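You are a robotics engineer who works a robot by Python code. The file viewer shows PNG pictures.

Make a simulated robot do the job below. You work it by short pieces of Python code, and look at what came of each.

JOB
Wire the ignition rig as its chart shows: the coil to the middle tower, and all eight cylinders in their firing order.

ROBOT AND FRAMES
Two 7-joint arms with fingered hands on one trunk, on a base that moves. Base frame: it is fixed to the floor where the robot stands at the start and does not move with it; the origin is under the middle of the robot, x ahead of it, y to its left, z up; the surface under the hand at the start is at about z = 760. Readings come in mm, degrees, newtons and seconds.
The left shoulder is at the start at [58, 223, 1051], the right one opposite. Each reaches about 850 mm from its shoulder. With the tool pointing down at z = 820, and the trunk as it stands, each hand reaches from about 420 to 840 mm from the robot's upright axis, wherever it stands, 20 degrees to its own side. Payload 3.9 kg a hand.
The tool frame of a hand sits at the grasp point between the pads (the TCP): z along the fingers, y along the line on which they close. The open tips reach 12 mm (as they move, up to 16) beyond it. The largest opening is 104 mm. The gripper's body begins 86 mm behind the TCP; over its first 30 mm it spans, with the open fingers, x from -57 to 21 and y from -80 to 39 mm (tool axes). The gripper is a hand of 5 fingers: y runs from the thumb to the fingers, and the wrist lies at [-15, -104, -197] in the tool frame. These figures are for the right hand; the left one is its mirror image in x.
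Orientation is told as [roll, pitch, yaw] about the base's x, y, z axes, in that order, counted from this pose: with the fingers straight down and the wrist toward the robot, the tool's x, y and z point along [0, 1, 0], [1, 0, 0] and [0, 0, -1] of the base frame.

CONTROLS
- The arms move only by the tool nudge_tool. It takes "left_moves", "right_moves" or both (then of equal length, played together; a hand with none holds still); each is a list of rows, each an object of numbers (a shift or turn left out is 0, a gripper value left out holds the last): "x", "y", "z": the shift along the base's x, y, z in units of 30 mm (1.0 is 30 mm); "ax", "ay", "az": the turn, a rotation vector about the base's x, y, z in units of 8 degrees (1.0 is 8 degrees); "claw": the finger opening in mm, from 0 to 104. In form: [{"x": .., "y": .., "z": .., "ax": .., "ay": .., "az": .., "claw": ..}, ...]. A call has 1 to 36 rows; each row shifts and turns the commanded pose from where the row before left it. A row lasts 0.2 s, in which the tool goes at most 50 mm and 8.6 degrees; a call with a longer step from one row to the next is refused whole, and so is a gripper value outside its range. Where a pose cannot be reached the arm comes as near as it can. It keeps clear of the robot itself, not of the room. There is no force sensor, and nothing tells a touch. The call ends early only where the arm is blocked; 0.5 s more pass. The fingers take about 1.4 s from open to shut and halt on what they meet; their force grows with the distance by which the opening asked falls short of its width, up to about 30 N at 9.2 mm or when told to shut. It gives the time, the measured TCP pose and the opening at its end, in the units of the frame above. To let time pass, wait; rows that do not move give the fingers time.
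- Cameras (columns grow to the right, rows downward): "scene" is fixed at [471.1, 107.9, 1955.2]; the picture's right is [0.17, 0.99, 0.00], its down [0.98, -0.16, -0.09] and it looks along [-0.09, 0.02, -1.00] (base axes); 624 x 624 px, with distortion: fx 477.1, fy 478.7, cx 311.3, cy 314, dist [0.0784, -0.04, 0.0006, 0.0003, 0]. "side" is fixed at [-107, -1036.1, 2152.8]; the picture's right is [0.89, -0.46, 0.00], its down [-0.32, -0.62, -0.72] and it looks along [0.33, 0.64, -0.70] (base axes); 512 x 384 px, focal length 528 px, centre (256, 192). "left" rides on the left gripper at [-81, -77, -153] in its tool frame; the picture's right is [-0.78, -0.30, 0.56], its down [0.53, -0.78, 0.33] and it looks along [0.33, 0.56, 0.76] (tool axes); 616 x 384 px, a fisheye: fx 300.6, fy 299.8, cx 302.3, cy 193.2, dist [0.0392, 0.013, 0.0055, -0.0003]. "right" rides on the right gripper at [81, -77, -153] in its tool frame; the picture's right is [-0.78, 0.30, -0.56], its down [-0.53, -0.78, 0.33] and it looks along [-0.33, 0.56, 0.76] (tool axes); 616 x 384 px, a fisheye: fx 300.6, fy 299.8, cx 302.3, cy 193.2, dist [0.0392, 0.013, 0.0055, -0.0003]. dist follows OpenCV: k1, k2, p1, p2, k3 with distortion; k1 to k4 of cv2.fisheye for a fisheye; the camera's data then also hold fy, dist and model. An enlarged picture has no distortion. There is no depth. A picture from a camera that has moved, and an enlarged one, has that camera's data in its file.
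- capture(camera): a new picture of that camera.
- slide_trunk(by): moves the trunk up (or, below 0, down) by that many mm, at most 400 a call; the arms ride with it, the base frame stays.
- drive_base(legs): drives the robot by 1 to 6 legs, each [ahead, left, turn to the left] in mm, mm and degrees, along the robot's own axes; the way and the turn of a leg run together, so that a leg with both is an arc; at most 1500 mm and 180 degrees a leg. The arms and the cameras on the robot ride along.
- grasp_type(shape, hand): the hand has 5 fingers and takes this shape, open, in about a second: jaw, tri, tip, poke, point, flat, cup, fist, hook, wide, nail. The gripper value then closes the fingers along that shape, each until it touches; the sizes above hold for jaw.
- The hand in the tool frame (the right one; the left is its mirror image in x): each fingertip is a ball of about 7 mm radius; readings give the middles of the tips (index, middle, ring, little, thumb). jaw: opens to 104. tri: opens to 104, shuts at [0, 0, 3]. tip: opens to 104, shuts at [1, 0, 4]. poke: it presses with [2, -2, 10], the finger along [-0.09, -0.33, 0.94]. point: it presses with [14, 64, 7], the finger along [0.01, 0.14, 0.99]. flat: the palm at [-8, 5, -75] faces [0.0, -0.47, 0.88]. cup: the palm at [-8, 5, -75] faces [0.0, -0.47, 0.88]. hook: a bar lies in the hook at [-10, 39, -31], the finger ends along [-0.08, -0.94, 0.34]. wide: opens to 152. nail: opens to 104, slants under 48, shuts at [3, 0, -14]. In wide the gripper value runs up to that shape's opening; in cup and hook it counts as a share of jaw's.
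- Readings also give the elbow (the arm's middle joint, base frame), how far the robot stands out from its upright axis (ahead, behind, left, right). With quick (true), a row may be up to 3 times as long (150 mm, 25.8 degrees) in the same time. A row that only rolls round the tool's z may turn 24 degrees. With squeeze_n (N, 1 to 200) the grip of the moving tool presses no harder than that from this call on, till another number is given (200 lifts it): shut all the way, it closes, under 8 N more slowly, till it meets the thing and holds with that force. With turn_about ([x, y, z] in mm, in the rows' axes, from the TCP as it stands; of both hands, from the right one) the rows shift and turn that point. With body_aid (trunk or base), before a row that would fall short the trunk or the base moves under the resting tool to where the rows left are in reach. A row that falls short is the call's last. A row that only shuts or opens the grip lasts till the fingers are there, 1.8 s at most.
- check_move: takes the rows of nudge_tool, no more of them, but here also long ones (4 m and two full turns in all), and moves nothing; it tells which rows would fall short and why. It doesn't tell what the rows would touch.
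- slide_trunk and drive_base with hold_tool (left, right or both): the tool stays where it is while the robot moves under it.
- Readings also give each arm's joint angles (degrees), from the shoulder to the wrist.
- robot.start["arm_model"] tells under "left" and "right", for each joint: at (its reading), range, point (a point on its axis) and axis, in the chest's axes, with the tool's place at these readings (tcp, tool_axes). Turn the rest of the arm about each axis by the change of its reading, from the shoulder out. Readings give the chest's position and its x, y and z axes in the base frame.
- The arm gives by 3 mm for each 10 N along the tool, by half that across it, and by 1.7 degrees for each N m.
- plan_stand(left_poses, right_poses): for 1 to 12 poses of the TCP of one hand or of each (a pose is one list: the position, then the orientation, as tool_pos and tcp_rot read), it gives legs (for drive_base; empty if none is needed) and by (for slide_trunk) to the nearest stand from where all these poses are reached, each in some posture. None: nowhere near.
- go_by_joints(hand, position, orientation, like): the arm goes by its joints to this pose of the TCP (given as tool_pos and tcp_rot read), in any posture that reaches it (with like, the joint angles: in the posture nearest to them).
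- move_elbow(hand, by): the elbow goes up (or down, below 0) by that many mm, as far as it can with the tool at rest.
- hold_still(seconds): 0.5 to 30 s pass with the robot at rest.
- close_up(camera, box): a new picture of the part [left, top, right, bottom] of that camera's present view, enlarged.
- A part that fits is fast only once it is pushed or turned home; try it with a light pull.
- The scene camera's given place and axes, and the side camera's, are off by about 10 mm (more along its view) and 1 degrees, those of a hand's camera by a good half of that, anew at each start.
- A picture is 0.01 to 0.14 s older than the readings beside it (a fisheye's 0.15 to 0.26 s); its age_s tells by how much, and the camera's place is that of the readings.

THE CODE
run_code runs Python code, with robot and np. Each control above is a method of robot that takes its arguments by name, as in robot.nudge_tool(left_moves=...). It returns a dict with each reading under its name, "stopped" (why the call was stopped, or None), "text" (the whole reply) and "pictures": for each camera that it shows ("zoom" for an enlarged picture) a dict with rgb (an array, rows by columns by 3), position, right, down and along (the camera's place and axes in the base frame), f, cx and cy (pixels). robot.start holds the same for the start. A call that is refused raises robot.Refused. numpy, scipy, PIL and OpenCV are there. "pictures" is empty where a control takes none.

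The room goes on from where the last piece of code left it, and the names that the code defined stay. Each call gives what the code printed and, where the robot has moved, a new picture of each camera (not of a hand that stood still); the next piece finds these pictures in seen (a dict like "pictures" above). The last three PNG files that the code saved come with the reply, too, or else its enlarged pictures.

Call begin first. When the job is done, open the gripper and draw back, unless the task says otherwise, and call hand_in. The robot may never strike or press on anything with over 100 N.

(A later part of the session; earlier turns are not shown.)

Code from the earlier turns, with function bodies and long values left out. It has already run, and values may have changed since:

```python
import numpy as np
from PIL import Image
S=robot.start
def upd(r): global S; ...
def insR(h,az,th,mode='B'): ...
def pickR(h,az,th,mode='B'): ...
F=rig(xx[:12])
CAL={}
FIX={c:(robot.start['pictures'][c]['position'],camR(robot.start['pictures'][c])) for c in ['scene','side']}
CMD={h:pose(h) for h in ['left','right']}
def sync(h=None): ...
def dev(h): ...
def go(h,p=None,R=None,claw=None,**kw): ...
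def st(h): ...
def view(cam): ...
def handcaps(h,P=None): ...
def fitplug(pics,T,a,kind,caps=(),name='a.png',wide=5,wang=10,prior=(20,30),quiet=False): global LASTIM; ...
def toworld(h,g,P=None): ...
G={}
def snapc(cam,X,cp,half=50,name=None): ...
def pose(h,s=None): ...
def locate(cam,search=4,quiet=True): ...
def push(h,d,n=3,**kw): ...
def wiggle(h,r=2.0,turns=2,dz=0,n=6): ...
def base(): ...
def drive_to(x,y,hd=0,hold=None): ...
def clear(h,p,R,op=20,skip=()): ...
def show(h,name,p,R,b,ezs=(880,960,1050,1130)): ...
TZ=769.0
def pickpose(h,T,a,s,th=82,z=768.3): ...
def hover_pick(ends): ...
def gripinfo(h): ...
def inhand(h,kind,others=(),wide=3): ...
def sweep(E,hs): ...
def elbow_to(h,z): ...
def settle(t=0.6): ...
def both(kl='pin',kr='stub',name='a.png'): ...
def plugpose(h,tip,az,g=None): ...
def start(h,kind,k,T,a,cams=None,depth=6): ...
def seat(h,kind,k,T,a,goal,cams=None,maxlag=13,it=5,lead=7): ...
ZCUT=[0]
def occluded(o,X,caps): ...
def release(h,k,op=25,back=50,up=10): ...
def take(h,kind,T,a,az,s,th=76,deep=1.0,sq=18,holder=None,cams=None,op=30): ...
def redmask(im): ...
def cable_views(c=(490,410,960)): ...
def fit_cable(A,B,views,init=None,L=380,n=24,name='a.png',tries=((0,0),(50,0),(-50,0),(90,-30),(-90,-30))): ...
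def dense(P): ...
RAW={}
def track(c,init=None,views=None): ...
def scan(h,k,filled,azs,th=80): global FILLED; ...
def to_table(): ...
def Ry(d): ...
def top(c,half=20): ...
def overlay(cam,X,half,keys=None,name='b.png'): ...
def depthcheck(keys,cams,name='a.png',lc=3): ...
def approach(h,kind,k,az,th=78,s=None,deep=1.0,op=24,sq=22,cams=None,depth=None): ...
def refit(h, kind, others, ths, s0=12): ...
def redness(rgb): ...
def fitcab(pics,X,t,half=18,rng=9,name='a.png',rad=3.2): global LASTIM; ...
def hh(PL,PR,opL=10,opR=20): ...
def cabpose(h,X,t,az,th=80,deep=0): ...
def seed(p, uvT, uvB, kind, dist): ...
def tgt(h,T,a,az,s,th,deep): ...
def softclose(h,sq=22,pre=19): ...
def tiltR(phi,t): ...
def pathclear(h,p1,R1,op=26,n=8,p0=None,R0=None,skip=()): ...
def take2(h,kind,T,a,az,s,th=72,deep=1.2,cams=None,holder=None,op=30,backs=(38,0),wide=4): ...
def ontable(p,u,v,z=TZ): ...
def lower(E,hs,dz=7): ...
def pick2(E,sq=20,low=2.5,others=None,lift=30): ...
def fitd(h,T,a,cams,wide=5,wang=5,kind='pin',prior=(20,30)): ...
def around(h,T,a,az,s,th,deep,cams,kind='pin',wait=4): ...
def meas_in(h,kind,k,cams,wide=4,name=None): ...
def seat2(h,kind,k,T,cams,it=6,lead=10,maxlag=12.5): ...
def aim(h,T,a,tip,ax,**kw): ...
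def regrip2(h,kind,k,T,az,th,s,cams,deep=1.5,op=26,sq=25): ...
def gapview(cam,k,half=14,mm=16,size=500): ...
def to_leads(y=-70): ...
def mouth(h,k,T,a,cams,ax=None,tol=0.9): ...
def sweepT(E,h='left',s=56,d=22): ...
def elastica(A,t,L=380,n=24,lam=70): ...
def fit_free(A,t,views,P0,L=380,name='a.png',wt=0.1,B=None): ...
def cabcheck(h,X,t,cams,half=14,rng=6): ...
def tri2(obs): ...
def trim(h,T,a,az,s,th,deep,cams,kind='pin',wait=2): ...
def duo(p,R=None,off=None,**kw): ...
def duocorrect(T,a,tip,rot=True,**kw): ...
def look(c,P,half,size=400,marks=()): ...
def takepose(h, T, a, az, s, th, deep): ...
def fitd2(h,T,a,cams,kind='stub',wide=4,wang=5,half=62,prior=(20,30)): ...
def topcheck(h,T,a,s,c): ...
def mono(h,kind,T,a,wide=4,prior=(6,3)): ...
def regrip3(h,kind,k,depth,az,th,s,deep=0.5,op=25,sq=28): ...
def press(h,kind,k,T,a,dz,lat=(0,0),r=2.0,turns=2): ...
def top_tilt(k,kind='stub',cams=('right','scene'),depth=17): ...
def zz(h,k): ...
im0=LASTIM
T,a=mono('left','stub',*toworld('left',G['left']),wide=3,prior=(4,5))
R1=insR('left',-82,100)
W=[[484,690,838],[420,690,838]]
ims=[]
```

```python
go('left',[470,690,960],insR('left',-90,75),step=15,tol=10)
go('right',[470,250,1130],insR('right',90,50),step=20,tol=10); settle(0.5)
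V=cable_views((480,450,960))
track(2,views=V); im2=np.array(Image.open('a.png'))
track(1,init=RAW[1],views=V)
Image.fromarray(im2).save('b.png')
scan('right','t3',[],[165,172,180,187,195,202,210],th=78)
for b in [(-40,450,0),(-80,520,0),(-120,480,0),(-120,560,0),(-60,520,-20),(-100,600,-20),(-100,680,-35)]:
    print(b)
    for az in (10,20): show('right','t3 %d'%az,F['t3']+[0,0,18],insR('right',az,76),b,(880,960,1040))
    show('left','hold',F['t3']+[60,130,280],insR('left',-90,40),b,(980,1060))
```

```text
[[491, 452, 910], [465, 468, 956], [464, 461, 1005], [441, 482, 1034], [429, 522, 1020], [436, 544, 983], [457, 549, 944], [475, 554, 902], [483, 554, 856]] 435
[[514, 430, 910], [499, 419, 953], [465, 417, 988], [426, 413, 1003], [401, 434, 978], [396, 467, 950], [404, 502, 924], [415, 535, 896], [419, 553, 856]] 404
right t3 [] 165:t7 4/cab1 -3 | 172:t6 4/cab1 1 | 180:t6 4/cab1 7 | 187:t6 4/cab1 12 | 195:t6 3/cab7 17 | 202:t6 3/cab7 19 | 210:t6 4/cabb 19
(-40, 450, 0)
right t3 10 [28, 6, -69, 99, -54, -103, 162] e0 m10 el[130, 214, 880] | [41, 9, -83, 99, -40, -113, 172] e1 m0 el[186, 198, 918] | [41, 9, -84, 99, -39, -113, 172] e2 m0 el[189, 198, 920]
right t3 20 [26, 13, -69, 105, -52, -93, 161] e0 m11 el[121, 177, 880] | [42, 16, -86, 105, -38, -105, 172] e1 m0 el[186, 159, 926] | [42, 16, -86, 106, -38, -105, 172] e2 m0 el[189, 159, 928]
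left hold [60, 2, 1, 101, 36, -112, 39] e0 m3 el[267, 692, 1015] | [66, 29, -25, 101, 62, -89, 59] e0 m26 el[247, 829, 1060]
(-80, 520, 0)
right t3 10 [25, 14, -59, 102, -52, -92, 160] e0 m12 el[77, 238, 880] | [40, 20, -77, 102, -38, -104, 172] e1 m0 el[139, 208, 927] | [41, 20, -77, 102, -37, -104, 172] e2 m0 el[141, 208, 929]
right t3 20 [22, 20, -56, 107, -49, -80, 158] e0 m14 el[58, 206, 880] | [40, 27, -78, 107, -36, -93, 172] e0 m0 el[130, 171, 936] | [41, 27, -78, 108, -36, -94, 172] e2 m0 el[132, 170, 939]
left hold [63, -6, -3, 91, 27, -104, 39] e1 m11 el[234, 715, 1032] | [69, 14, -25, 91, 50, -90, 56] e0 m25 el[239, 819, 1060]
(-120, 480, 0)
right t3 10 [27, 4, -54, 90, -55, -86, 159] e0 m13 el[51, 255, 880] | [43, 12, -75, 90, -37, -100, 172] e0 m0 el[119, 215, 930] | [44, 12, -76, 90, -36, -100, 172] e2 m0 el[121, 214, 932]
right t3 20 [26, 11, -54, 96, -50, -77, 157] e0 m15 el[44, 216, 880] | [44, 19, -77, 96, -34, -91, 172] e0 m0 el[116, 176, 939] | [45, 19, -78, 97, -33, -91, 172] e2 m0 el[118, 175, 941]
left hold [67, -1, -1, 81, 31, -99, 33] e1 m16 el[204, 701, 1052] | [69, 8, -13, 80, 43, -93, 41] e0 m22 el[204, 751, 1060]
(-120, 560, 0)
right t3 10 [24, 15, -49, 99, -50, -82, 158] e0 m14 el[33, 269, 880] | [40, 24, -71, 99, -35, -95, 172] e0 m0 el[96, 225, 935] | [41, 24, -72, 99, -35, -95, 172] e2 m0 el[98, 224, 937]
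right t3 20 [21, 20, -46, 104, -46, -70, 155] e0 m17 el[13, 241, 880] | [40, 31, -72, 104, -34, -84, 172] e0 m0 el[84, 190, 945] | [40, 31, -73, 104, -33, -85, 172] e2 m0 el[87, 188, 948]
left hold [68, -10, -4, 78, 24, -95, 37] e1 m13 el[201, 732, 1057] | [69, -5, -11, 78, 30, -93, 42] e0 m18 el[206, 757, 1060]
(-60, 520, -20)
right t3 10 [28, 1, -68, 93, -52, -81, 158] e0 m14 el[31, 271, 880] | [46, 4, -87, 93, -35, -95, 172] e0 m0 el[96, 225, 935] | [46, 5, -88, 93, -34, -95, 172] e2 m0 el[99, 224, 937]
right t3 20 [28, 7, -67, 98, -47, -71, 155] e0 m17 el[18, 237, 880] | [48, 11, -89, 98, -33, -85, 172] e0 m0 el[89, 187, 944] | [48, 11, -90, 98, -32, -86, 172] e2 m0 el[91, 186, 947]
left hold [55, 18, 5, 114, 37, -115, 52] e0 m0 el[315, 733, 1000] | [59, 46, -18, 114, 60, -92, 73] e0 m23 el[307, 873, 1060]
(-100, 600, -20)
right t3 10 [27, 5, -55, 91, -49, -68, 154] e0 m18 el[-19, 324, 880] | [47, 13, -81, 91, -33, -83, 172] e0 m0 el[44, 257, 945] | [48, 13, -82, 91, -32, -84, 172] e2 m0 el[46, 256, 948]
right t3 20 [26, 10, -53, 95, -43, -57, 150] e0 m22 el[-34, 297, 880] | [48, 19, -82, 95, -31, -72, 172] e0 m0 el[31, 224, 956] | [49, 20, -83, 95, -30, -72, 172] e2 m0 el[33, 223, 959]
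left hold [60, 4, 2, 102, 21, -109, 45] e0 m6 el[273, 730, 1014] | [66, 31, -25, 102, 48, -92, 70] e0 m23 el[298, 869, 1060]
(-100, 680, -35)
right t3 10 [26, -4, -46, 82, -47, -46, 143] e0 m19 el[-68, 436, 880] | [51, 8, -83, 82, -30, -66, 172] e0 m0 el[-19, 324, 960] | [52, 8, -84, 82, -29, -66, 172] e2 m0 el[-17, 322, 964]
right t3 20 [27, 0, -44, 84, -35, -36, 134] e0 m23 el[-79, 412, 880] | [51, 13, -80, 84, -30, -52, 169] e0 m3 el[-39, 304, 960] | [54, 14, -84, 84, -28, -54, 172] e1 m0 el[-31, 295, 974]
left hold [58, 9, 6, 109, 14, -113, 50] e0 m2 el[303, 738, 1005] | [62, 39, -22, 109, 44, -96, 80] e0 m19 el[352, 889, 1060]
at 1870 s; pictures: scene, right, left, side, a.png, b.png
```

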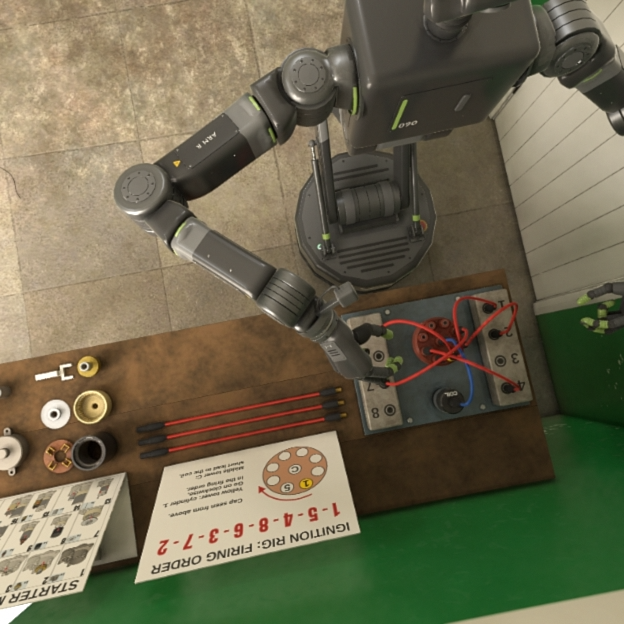

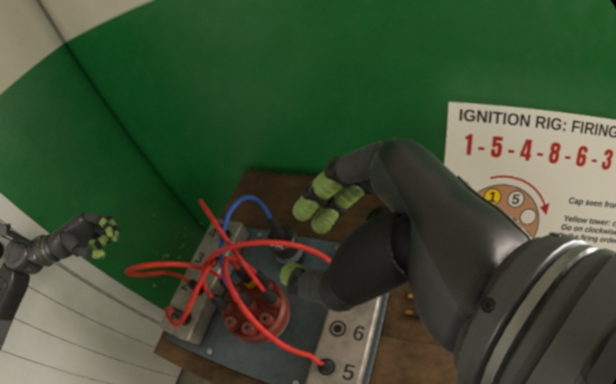

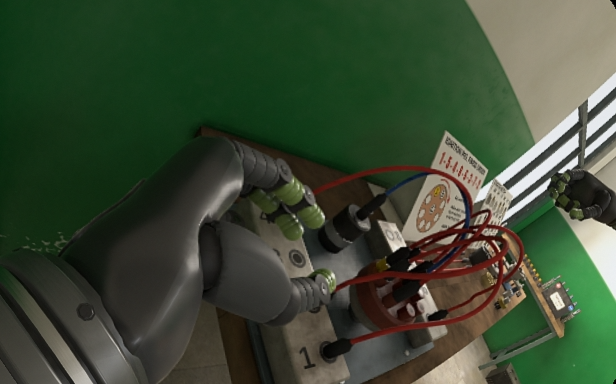

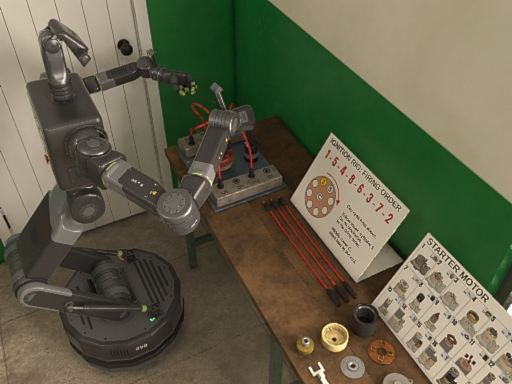

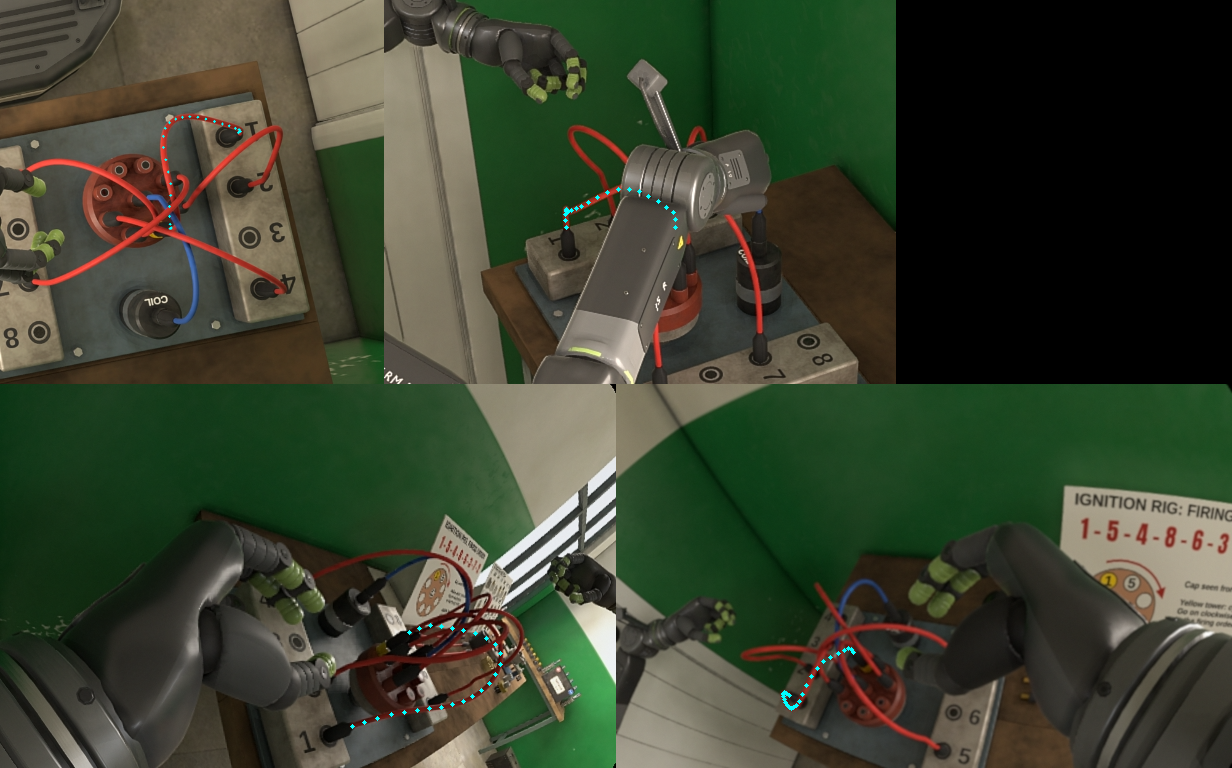

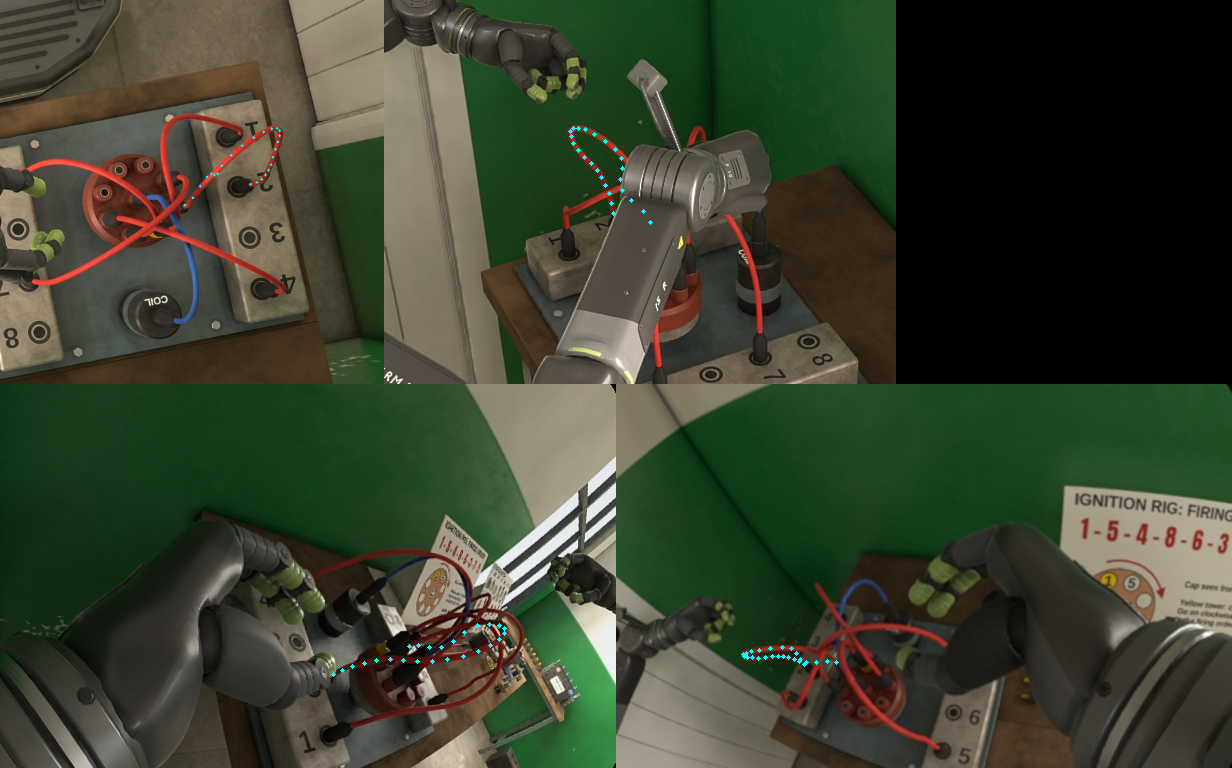

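```python
scan('left','t8',[],[160,170,180,190,200,210,220,235],th=78)
scan('left','t8',['t3'],[160,170,180,190,200,210,220,235],th=78)
scan('right','t3',['t8'],[180,187,195,202,210,220],th=78)
scan('left','t6',['t3','t8'],[185,192,200,207,215],th=78)
scan('right','t6',['t3','t8'],[185,192,200,207,215],th=78)
for b in [(-80,50,0),(-120,120,0),(-100,150,20),(-100,50,20)]:
    print(b)
    for az in (0,20,30): show('left','t8 %d'%az,F['t8']+[0,0,18],insR('left',az,76),b,(880,940))
    show('right','hold',F['t8']+[90,-130,280],insR('right',90,40),b,(1060,1150))
```

```text
left t8 [] 160:C 4/cabb 11 | 170:t6 4/cabb 14 | 180:t6 4/cabb 16 | 190:t6 4/cabb 18 | 200:t6 4/cab5 9 | 210:t6 3/cab5 -4 | 220:t6 4/cab5 -18 | 235:w5 0/cab5 -18
left t8 ['t3'] 160:t3 -8/cabb 11 | 170:t3 -1/cabb 14 | 180:t6 4/cabb 16 | 190:t6 4/cabb 18 | 200:t6 4/cab5 9 | 210:t6 3/cab5 -4 | 220:t6 4/cab5 -18 | 235:w5 0/cab5 -18
right t3 ['t8'] 180:t6 4/cab1 7 | 187:t6 4/cab1 12 | 195:t6 3/cab7 17 | 202:t6 3/cab7 19 | 210:t6 4/cabb 19 | 220:t6 4/cabb 17
left t6 ['t3', 't8'] 185:t3 -3/cabb 28 | 192:t3 -1/cabb 30 | 200:t3 0/ 99 | 207:t3 1/cab5 29 | 215:t8 1/cab5 14
right t6 ['t3', 't8'] 185:t3 -0/cab1 27 | 192:t3 2/cabb 31 | 200:t8 1/ 99 | 207:t8 0/ 99 | 215:t8 -1/cabb 29
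(-80, 50, 0)
left t8 0 [11, 26, -26, 106, -46, -71, 155] e0 m17 el[0, 414, 880] | [25, 41, -50, 106, -36, -85, 171] e0 m1 el[48, 482, 940]
left t8 20 [21, 18, -33, 95, -54, -94, 161] e0 m11 el[57, 369, 880] | [33, 29, -53, 95, -38, -105, 172] e0 m0 el[97, 423, 924]
left t8 30 [25, 11, -31, 87, -60, -100, 162] e0 m10 el[79, 331, 880] | [35, 22, -50, 87, -41, -112, 172] e0 m0 el[116, 387, 918]
right hold [79, -23, -17, 52, 18, -76, 50] e1 m0 el[236, -34, 1120] | [86, -12, -43, 51, 42, -69, 62] e0 m11 el[258, -86, 1150]
(-120, 120, 0)
left t8 0 [21, 18, -35, 97, -49, -77, 157] e0 m15 el[17, 440, 880] | [37, 31, -60, 97, -34, -90, 172] e0 m0 el[69, 502, 938]
left t8 20 [20, -17, -5, 82, -88, -68, 154] e0 m6 el[14, 251, 880] | [39, 17, -56, 82, -40, -106, 172] e0 m0 el[99, 426, 924]
left t8 30 [28, -9, -18, 72, -79, -90, 162] e0 m10 el[59, 289, 891] | [40, 8, -49, 72, -47, -110, 172] e0 m0 el[109, 380, 922]
right hold [80, -20, -4, 48, 16, -76, 38] e1 m3 el[205, 16, 1126] | [86, -7, -37, 47, 45, -68, 52] e0 m16 el[225, -46, 1150]
(-100, 150, 20)
left t8 0 [26, -3, -44, 82, -58, -66, 153] e0 m19 el[-11, 390, 880] | [46, 9, -74, 82, -35, -84, 171] e0 m1 el[45, 479, 940]
left t8 20 [29, -20, -34, 64, -77, -78, 162] e0 m3 el[25, 307, 908] | [43, -8, -63, 63, -46, -96, 172] e0 m0 el[67, 388, 935]
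left t8 30 [38, -23, -38, 50, -73, -91, 171] e1 m0 el[61, 303, 939] | [38, -23, -38, 49, -72, -91, 172] e0 m0 el[63, 303, 941]
right hold [68, 16, -18, 85, 35, -91, 58] e0 m24 el[303, -28, 1060] | [85, 37, -56, 85, 61, -70, 77] e0 m45 el[313, -127, 1150]
(-100, 50, 20)
left t8 0 [17, -20, -4, 85, -64, -32, 127] e0 m3 el[-27, 199, 880] | [43, 20, -65, 85, -34, -73, 169] e0 m3 el[8, 431, 940]
left t8 20 [28, -13, -25, 71, -74, -68, 157] e0 m10 el[12, 248, 893] | [45, 6, -63, 71, -39, -91, 172] e0 m0 el[51, 364, 939]
left t8 30 [34, -17, -25, 60, -78, -78, 164] e0 m6 el[43, 236, 916] | [44, -4, -53, 59, -49, -94, 172] e0 m0 el[66, 310, 938]
right hold [70, -9, -3, 73, 9, -89, 48] e0 m14 el[266, 5, 1069] | [86, 20, -55, 73, 51, -71, 79] e0 m43 el[322, -132, 1150]
at 1870 s; pictures: none, as the robot has not moved
```

```python
show('left','up',[490,640,1150],insR('left',-90,55),tuple(base()),(1000,1060))
print(pathclear('left',[490,640,1150],insR('left',-90,55),28))
go('left',[490,640,1150],insR('left',-90,55),step=20,tol=10); st('left'); print(S['stands out'])
go('right',[440,220,1060],insR('right',90,45),step=20,tol=10)
print(pathclear('left',CMD['left'][0]-[0,620,0],CMD['left'][1],28,n=30),pathclear('right',CMD['right'][0]-[0,620,0],CMD['right'][1],30,n=30))
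drive_to(-20,-200)
elbow_to('left',1100)
go('left',[470,20,980],pickR('left',90,82),step=25,tol=10); st('left')
elbow_to('left',1110)
for az,p in ((45,[470,0,970]),(0,[475,-20,960]),(-35,[480,-35,960]),(-62,[485,-30,950])):
    go('left',p,pickR('left',az,82),step=25,tol=10)
st('left')
drive_to(-8,-190,-30)
T=np.array([546.5,-330,TZ]); a=np.array([0,-1.,0])
p,R=pickpose('left',T,a,42); print(clear('left',p,R,26), pathclear('left',p+[0,0,60],R))
show('left','rev',p,R,tuple(base()),(1000,1060,1100))
```

```text
left up [50, 31, 3, 101, 73, -93, 47] e0 m22 el[215, 814, 1000] | [54, 52, -19, 101, 90, -70, 50] e0 m43 el[167, 897, 1060]
('door', 110.8)
left cmd [ 490.  640. 1150.] [-55.   0.   0.] dev [-1.2 -0.6  1.3] [ 0.3 -0.2 -0.3] open 28.0 tips [-8.8, 19.9, 4.3] [0.2, -21.4, 2.6] q [58, 58, -27, 102, 95, -65, 50] elb [155, 913, 1085]
[571.0, 375.0, 573.0, 594.0]
('cab5', 104.6) ('cab5', 89.3)
base [ -19.7 -204.6   -0.1]
left elbow [153.3, 299.0, 1098.7] [ 62.  61. -32. 102.  98. -61.  50.]
left cmd [470.  20. 980.] [ 8.  0. -0.] dev [ 0.2 -1.7  0.6] [ 0.1  0.2 -0. ] open 28.0 tips [-8.8, 19.9, 4.3] [0.2, -21.4, 2.6] q [71, 50, -62, 117, 47, -93, 54] elb [213, 257, 1100]
left cmd [485. -30. 950.] [   8.    0. -152.] dev [ 0.4 -0.8  1. ] [0.  0.1 0.1] open 28.0 tips [-8.8, 19.9, 4.3] [0.2, -21.4, 2.6] q [80, 27, -69, 58, 109, -110, -118] elb [294, 151, 1114]
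base [  -1.9 -194.1  -29. ]
[('table', -1.2), ('chart', 67.5), ('wall', 165.0), ('headR', 399.1)] ('table', 58.8)
left rev [62, 2, 1, 23, 24, -113, -153] e1 m2 el[382, -141, 1026] | [71, 12, -78, 21, 103, -100, -147] e0 m15 el[410, -115, 1060] | [81, 9, -141, 21, 164, -91, -154] e0 m0 el[415, -131, 1095]
at 1893 s; pictures: scene, right, left, side
```

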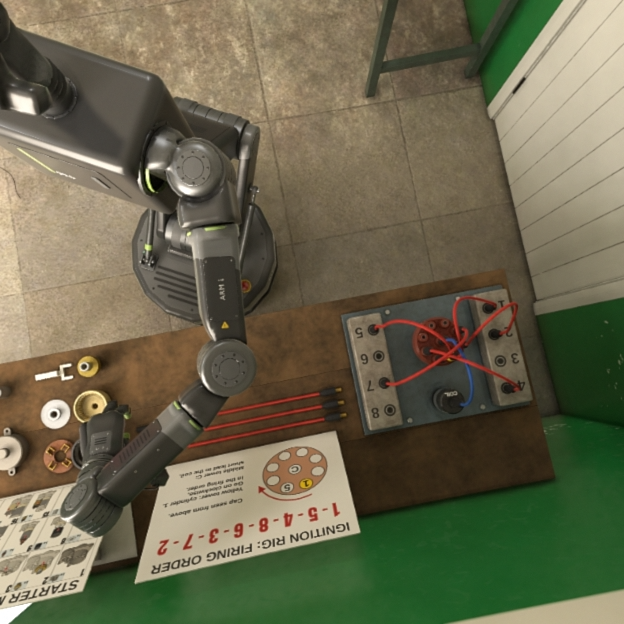

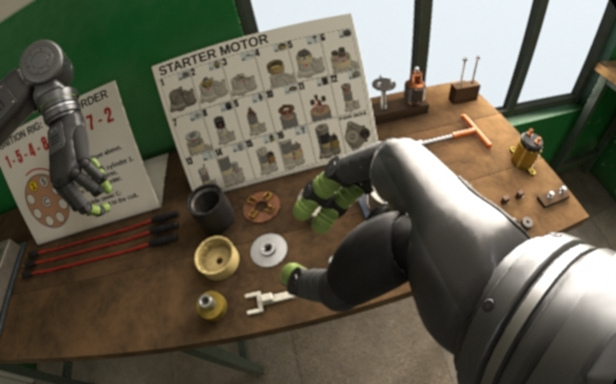

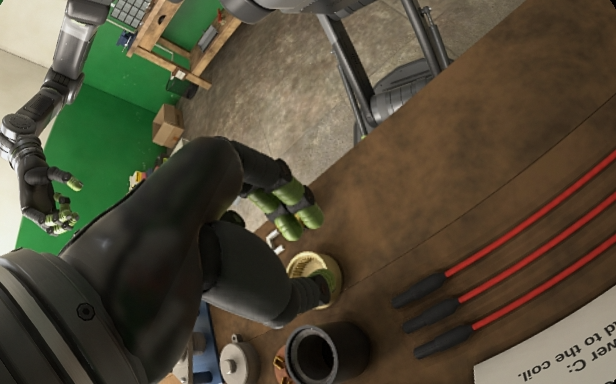

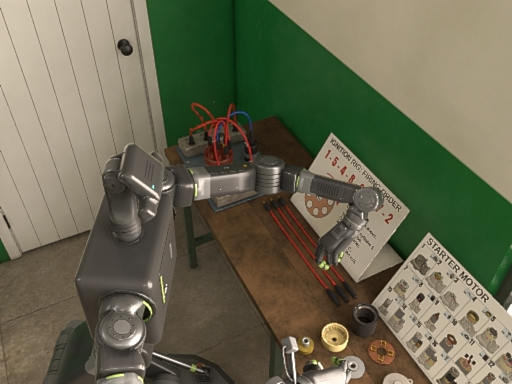

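```python
r=upd(robot.slide_trunk(by=-50)); sync(); st('left')
show('left','rev',p,R,tuple(base()),(1000,1040,1080))
E=hover_pick({'left':('stub',T,a,42)})
sweepT(E,d=26)
```

```text
left cmd [ 521.1 -288.4  903.1] [  7.9  -0.4 179.2] dev [-0. -0. -0.] [-0. -0. -0.] open 28.0 tips [-8.8, 19.9, 4.3] [0.2, -21.4, 2.6] q [77, 27, -56, 63, 102, -115, -113] elb [452, -37, 1036]
left rev [70, 21, -62, 44, 94, -106, -132] e0 m9 el[433, -66, 1000] | [80, 24, -88, 44, 116, -97, -135] e0 m18 el[447, -62, 1040] | [89, 22, -115, 44, 138, -89, -140] e0 m26 el[452, -74, 1080]
left plug [ 547.8 -329.9  767.8] [-0.029, -0.996, -0.085] -> on table [ 548.3 -329.1  769. ] [0.002, -1.0, 0.0]
left cmd [ 546.  -287.5  831.9] [  8.   0. 180.] dev [ 2.1  1.2 -3.3] [-0.  -0.1 -0.4] open 28.0 tips [-8.8, 19.9, 4.3] [0.2, -21.4, 2.6] q [76, 25, -67, 51, 102, -108, -126] elb [450, -48, 1032]
left cmd [ 541.6 -271.2  779.5] [   8.     0.  -179.9] dev [ 0.   1.9 -0.6] [ 0.1 -0.1 -0. ] open 27.8 tips [-8.8, 19.9, 4.3] [0.2, -21.4, 2.6] q [71, 27, -67, 52, 100, -104, -129] elb [438, -36, 1007]
left plug [ 514.9 -328.4  770.8] [-0.144, -0.99, 0.004] -> on table [ 514. -330.  769.] [-0.146, -0.989, 0.0]
at 1903 s; pictures: scene, right, left, side, a.png, b.png
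```

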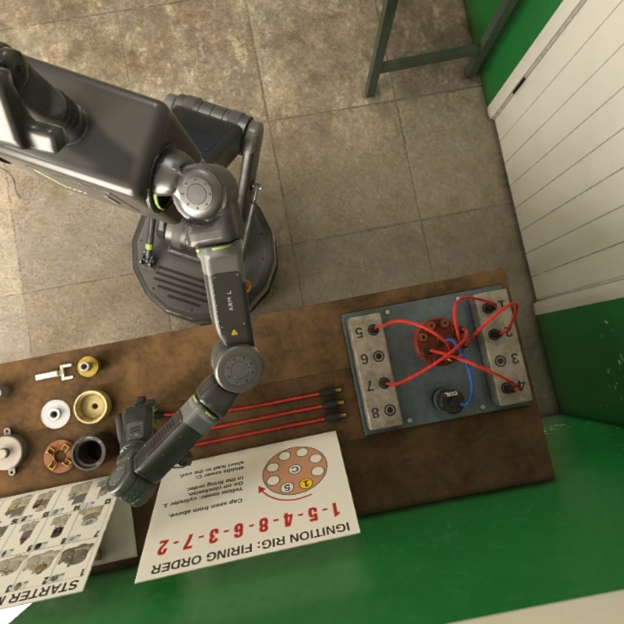

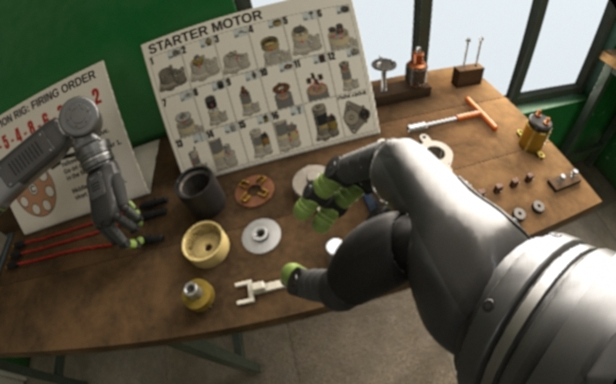

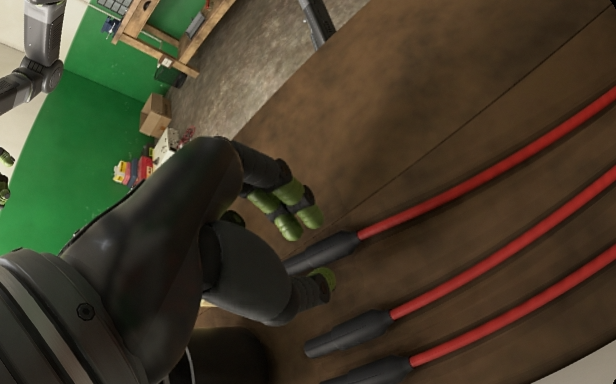

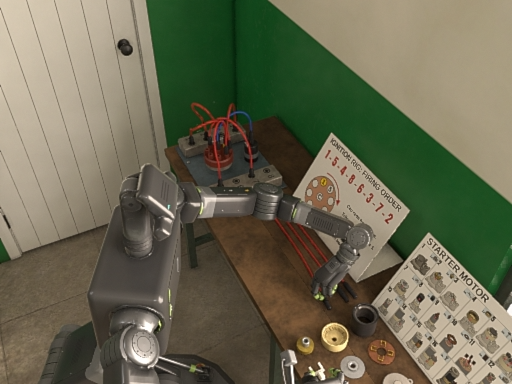

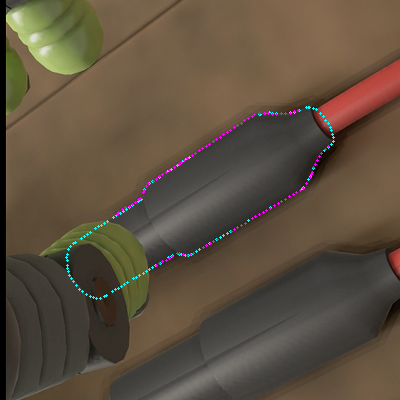

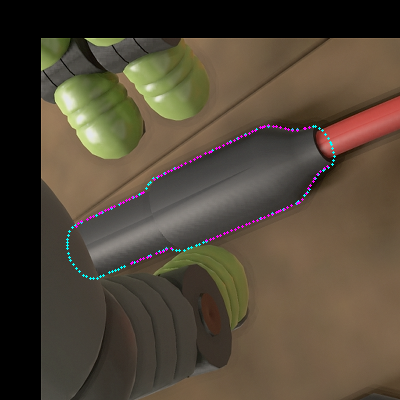

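```python
E['left']=('stub',E['left'][1]+[0.3,0.5,0],E['left'][2],44,86)
p,R=pickpose('left',*E['left'][1:]); show('left','pick',p,R,tuple(base()),(1000,1040))
pick2(E,sq=22)
inhand('left','stub'); Image.fromarray(LASTIM).save('a.png')
```

```text
left pick [71, 21, -67, 50, 94, -109, -132] e0 m6 el[433, -69, 1000] | [80, 23, -90, 50, 112, -100, -134] e0 m15 el[446, -67, 1040]
left cmd [ 521.  -285.   769.4] [  4.    0.  171.6] dev [-0.1 -1.6  3.7] [-0.1  0.2 -0. ] open 27.0 tips [-8.3, 19.5, 3.8] [0.4, -21.7, 3.5] q [73, 22, -72, 50, 98, -107, -132] elb [437, -66, 1009]
    s=43.2 out=0.5 side=1.2 theta=86
left cmd [ 521.  -285.   799.4] [  4.    0.  171.6] dev [-2.3  1.  -2.1] [-0.  -0.2  0.1] open 11.6 tips [-7.5, 13.4, 4.0] [0.0, -13.9, 1.9] q [74, 24, -70, 55, 99, -109, -128] elb [442, -57, 1017]
  in hand left [42.   0.7  9.9] [0.987, 0.035, 0.158] s=42.5 out=-0.4 side=0.2 theta=81
  in hand left [41.9  0.7  9.8] [0.986, 0.036, 0.16] s=42.4 out=-0.6 side=0.1 theta=81
at 1909 s; pictures: scene, left, side, a.png
```

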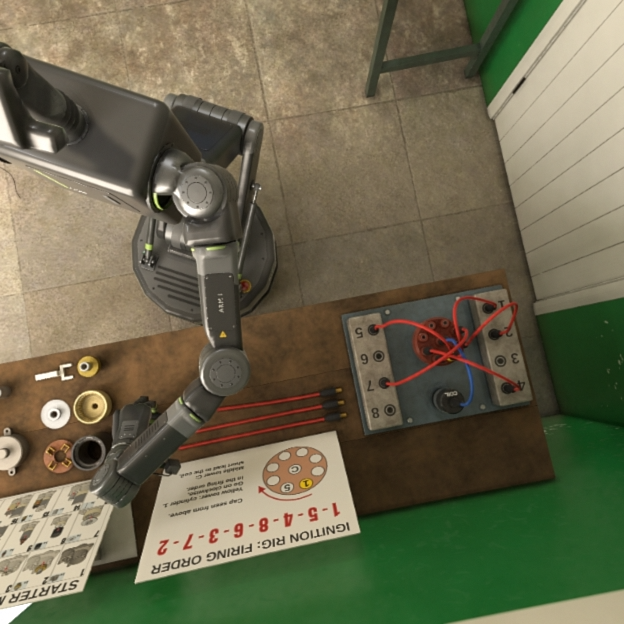

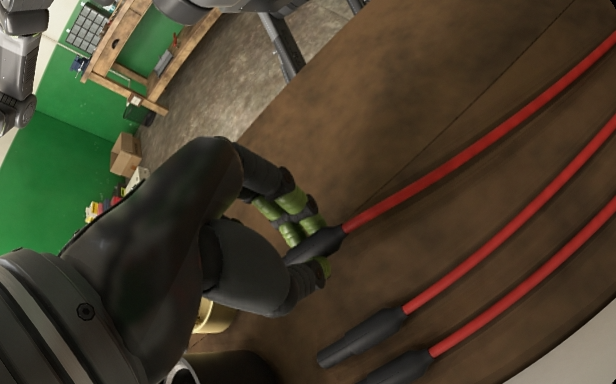

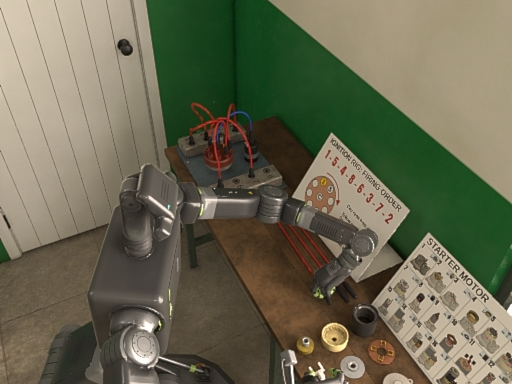

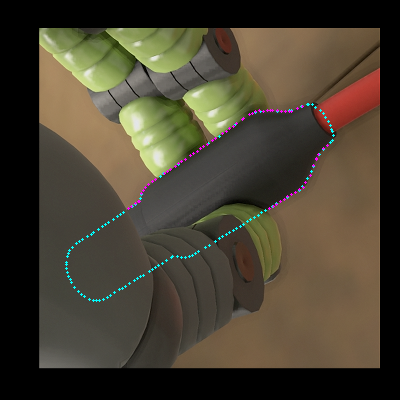

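```python
go('left',[490,-265,870],pickR('left',-88,84),step=12,dstep=4,tol=10)
r=upd(robot.slide_trunk(by=50,hold_tool='left')); sync()
go('left',[478,-245,925],pickR('left',-50,86),step=12,dstep=5,tol=10)
go('left',[478,-215,975],pickR('left',0,95),step=12,dstep=5,tol=10); st('left')
go('left',[490,-170,1035],pickR('left',45,105),step=12,dstep=5,tol=10); inhand('left','stub')
drive_to(-20,-230,0,hold='left')
go('left',[490,-120,1090],pickR('left',88,115),step=12,dstep=5,tol=10); inhand('left','stub')
go('left',[480,-30,1240],insR('left',-90,36),step=7,dstep=2,tol=10); st('left'); st('right'); settle(10)
inhand('left','stub'); Image.fromarray(LASTIM).save('a.png')
```

```text
left cmd [ 478. -215.  975.] [ -5.  -0. -90.] dev [-1.  -0.4 -0.6] [-0.2 -0.2  0.1] open 11.0 tips [-9.1, 12.2, 3.7] [2.2, -12.4, 3.1] q [73, 64, -66, 109, 101, -65, -20] elb [398, 168, 1126]
  in hand left [41.7  0.8  9.3] [0.988, 0.058, 0.141] s=42.1 out=-0.2 side=-0.7 theta=82
base [ -14.4 -233.4    0.5]
  in hand left [41.8  0.4  8.4] [0.989, 0.061, 0.132] s=42.0 out=-0.7 side=-1.2 theta=82
left cmd [ 480.  -30. 1240.] [-36.   0.   0.] dev [-2.7  3.7  0.9] [ 0.1  0.1 -0.1] open 10.8 tips [-8.8, 12.0, 4.2] [0.3, -14.1, 3.2] q [97, 56, -54, 98, 94, -80, 57] elb [197, 254, 1198]
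right cmd [ 442.6 -429.9 1059.1] [45.2  0.4 -0.6] dev [ 0.1  1.  -1.1] [-0.2 -0.1  0. ] open 31.8 tips [9.1, 21.4, 4.3] [-0.4, -23.8, 2.6] q [43, 66, -27, 120, 83, -57, 58] elb [116, -754, 1078]
  in hand left [44.1  1.2  3.8] [0.997, 0.07, 0.012] s=44.1 out=-0.3 side=-0.9 theta=89
at 1945 s; pictures: scene, right, left, side, a.png
```

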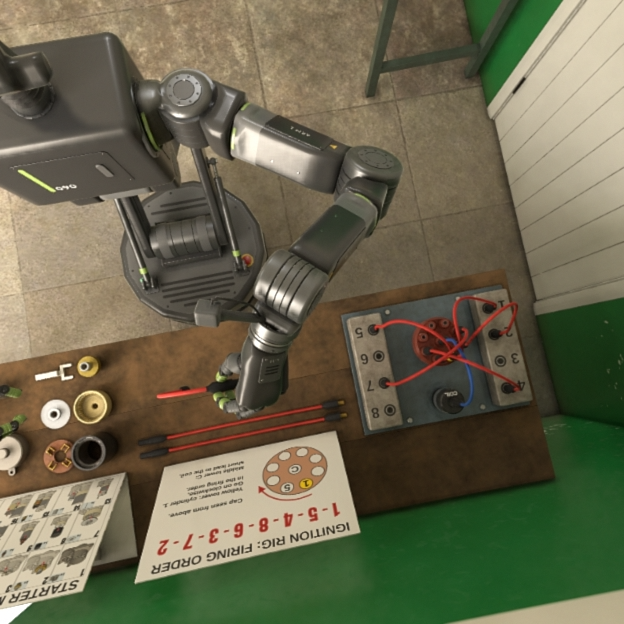

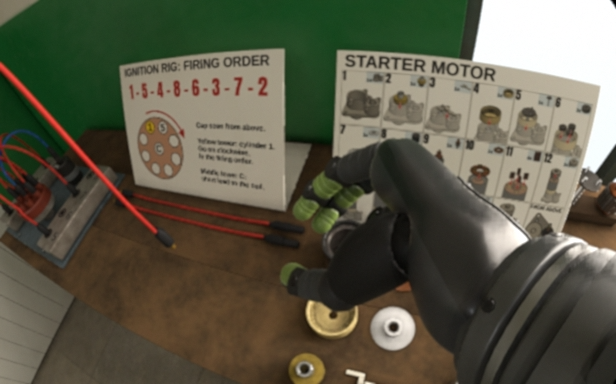

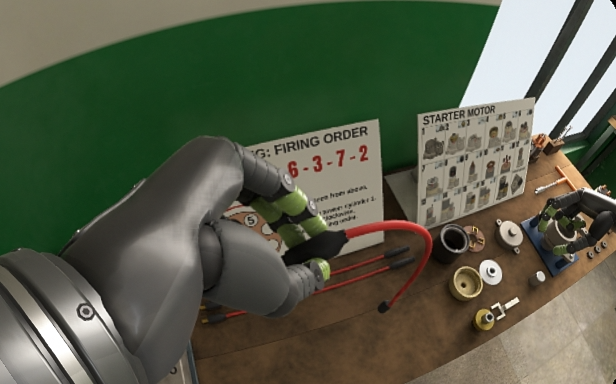

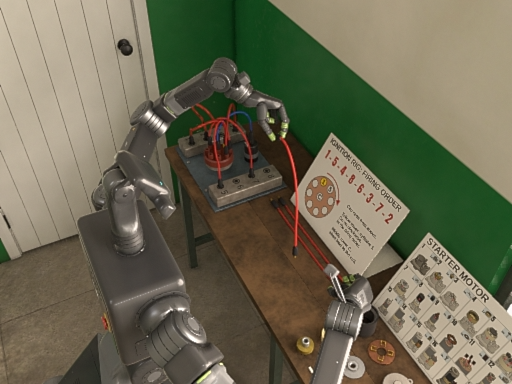

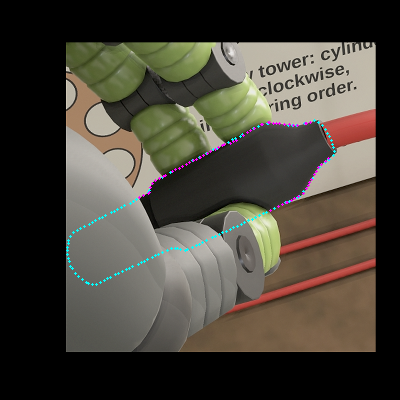

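```python
scan('right','t3',[],[210,220,230,240,250,260],th=76)
for b in [(-60,450,0),(-100,480,0)]:
    for az in (30,40,50): show('right','t3 %d'%az,F['t3']+[0,0,18],insR('right',az,76),b,(860,900,950))
vl,vr=view('left'),view('right'); vs=view('side')
T=tri2([(vr,175,247),(vs,295,257)]); B=tri2([(vr,158,233),(vl,387,302),(vs,295,247)]); print(T,B)
print(pathclear('right',[460,-290,935],insR('right',90,78),30))
go('right',[460,-280,935],insR('right',90,78),step=15,dstep=4,claw=30,tol=10); elbow_to('right',900); settle(12); st('right')
T,a=fitd('right',B-[0,0,55],np.array([0,0,-1.]),['right','side','scene'],wide=9,wang=8); Image.fromarray(LASTIM).save('a.png')
```

```text
right t3 [] 210:t6 4/cabb 18 | 220:t6 4/cabb 17 | 230:t6 5/cabb 15 | 240:t6 6/cabb 13 | 250:C 2/cabb 8 | 260:t8 -4/cabb 4
right t3 30 [17, 12, -54, 107, -52, -71, 151] e0 m21 el[54, 173, 860] | [32, 20, -72, 107, -43, -84, 163] e0 m9 el[123, 135, 900] | [44, 22, -85, 107, -36, -91, 172] e0 m0 el[168, 123, 938]
right t3 40 [14, 16, -49, 111, -45, -57, 145] e0 m27 el[37, 151, 860] | [29, 25, -67, 111, -41, -69, 159] e0 m13 el[102, 106, 900] | [44, 28, -85, 111, -35, -79, 172] e0 m0 el[160, 88, 950]
right t3 50 [11, 18, -41, 112, -34, -43, 134] e0 m32 el[21, 138, 860] | [24, 29, -59, 112, -37, -53, 154] e0 m18 el[81, 85, 900] | [40, 34, -79, 112, -35, -62, 169] e0 m3 el[138, 60, 950]
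right t3 30 [17, 12, -45, 104, -49, -62, 147] e0 m25 el[14, 204, 860] | [31, 21, -64, 104, -41, -75, 161] e0 m11 el[76, 154, 900] | [44, 25, -80, 104, -34, -83, 172] e0 m0 el[126, 134, 946]
right t3 40 [14, 15, -40, 107, -40, -49, 140] e0 m32 el[0, 184, 860] | [27, 26, -58, 107, -38, -60, 156] e0 m16 el[57, 130, 900] | [42, 31, -77, 107, -34, -69, 170] e0 m2 el[109, 103, 950]
right t3 50 [12, 16, -33, 107, -25, -36, 125] e0 m31 el[-10, 174, 860] | [24, 29, -51, 107, -31, -44, 149] e0 m23 el[39, 113, 900] | [38, 36, -71, 107, -33, -53, 166] e0 m6 el[89, 81, 950]
[ 480.1 -167.3  861.2] [ 476.3 -172.   916.8]
('table', 136.0)
right elbow [92.5, -620.4, 905.9] [ 16.  32. -25. 108.  77. -32.  42.]
right cmd [ 460. -280.  935.] [78.  0.  0.] dev [-0.3  2.2  0.2] [-0.4  0.1 -0.2] open 31.8 tips [9.1, 21.4, 4.3] [-0.4, -23.8, 2.6] q [16, 32, -25, 108, 77, -32, 42] elb [97, -620, 904]
tip [ 466.4 -168.5  865.2] axis [0.016, 0.026, -1.0] n [(80, 149), (147, 154), (34, 188)] med 0.1 inl 0.92
at 1964 s; pictures: scene, right, side, a.png
```

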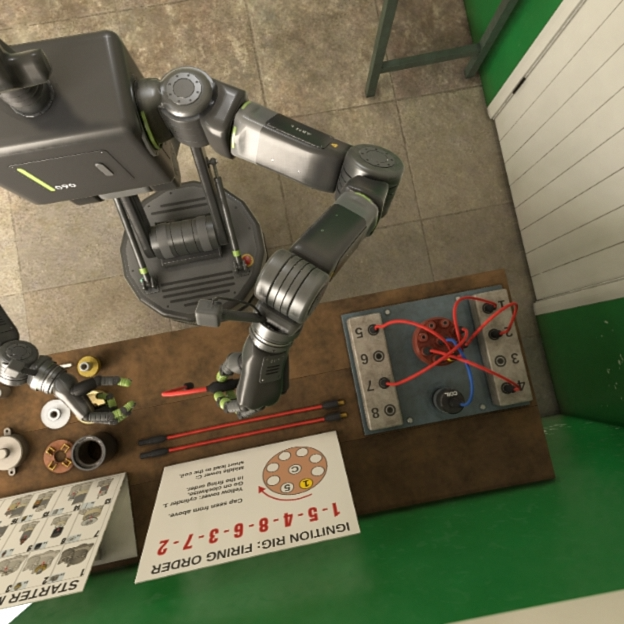

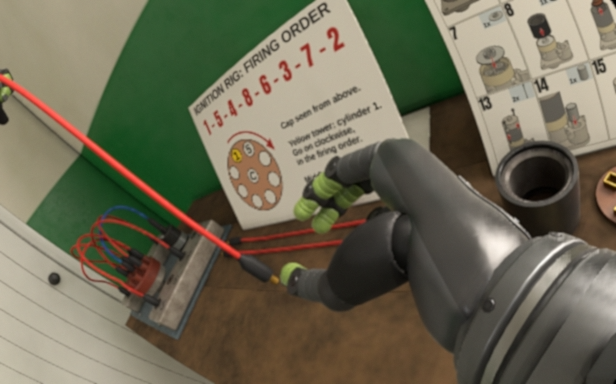

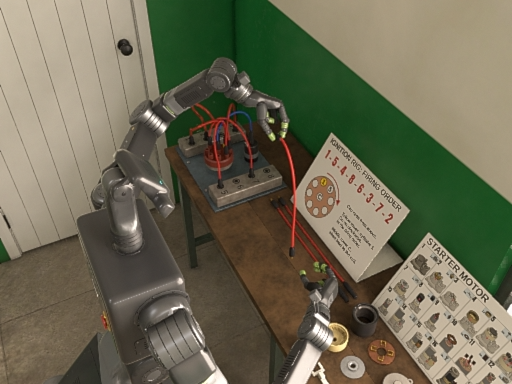

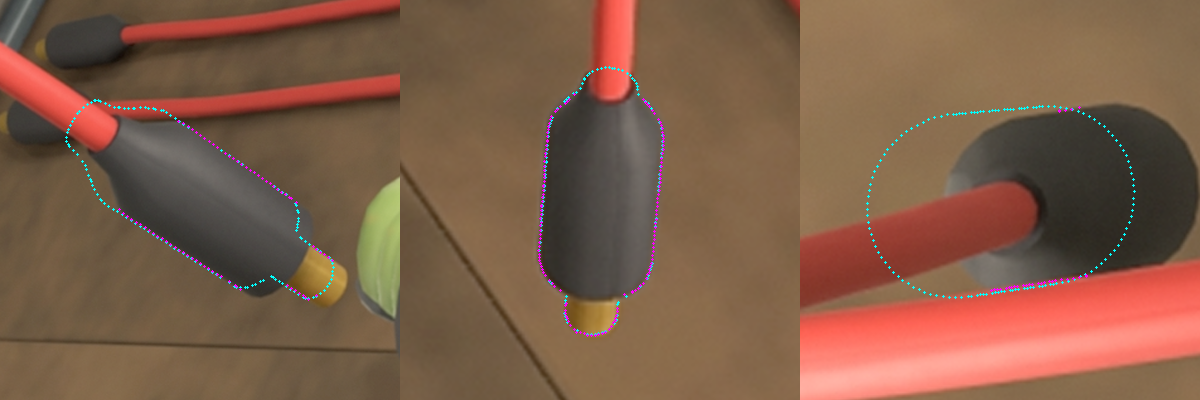

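```python
settle(20)
T=T+[2,5,-6]
T,a=fitd('right',T,np.array([0,0,-1.]),['right','side','scene'],wide=7,wang=5); im0=LASTIM
settle(0.7); T2,a2=fitd('right',T,a,['right','side','scene'],wide=5,wang=5); print('swing',T2-T)
Image.fromarray(np.vstack([im0,LASTIM])).save('b.png')
if np.linalg.norm(T2-T)<4: T,a=around('right',(T+T2)/2,a2,95,33,78,0.8,['right','side','scene'],wait=4); st('right')
```

```text
tip [ 467.7 -165.3  860.6] axis [0.04, 0.094, -0.995] n [(149, 157), (132, 145), (18, 163)] med 0.12 inl 0.78
tip [ 467.7 -165.3  860.6] axis [0.039, 0.096, -0.995] n [(147, 157), (127, 145), (21, 164)] med 0.13 inl 0.76
swing [-0.  0. -0.]
tip [ 472.  -165.   861.6] axis [0.096, 0.148, -0.984] n [(98, 132), (172, 201), (11, 160)] med 0.13 inl 0.73
tip [ 465.4 -164.1  862.9] axis [0.103, 0.187, -0.977] n [(77, 83), (124, 152), (34, 163)] med 0.18 inl 0.61
s=31.0 out=1.5 side=-6.5 theta=76
tip [ 465.9 -161.6  861.9] axis [0.091, 0.187, -0.978] n [(79, 81)] med 0.07 inl 0.99
  mono s=32.6 out=3.7 side=-5.5 theta=75
tip [ 463.9 -167.4  864.6] axis [0.015, 0.028, -0.999] n [(17, 112), (146, 150), (46, 161)] med 0.09 inl 0.87
s=31.7 out=1.3 side=1.6 theta=84
tip [ 462.7 -167.   861.3] axis [0.015, 0.028, -0.999] n [(99, 103)] med 0.03 inl 0.95
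  mono s=35.0 out=1.6 side=0.3 theta=84
right cmd [ 464.5 -171.8  896.7] [86.  -6.2  4.6] dev [-1.3 -1.4 -0.1] [-0.2  0.1  0. ] open 31.8 tips [9.1, 21.4, 4.3] [-0.4, -23.8, 2.6] q [17, 13, -28, 90, 96, -30, 6] elb [107, -517, 866]
at 1997 s; pictures: scene, right, side, b.png, a.png
```

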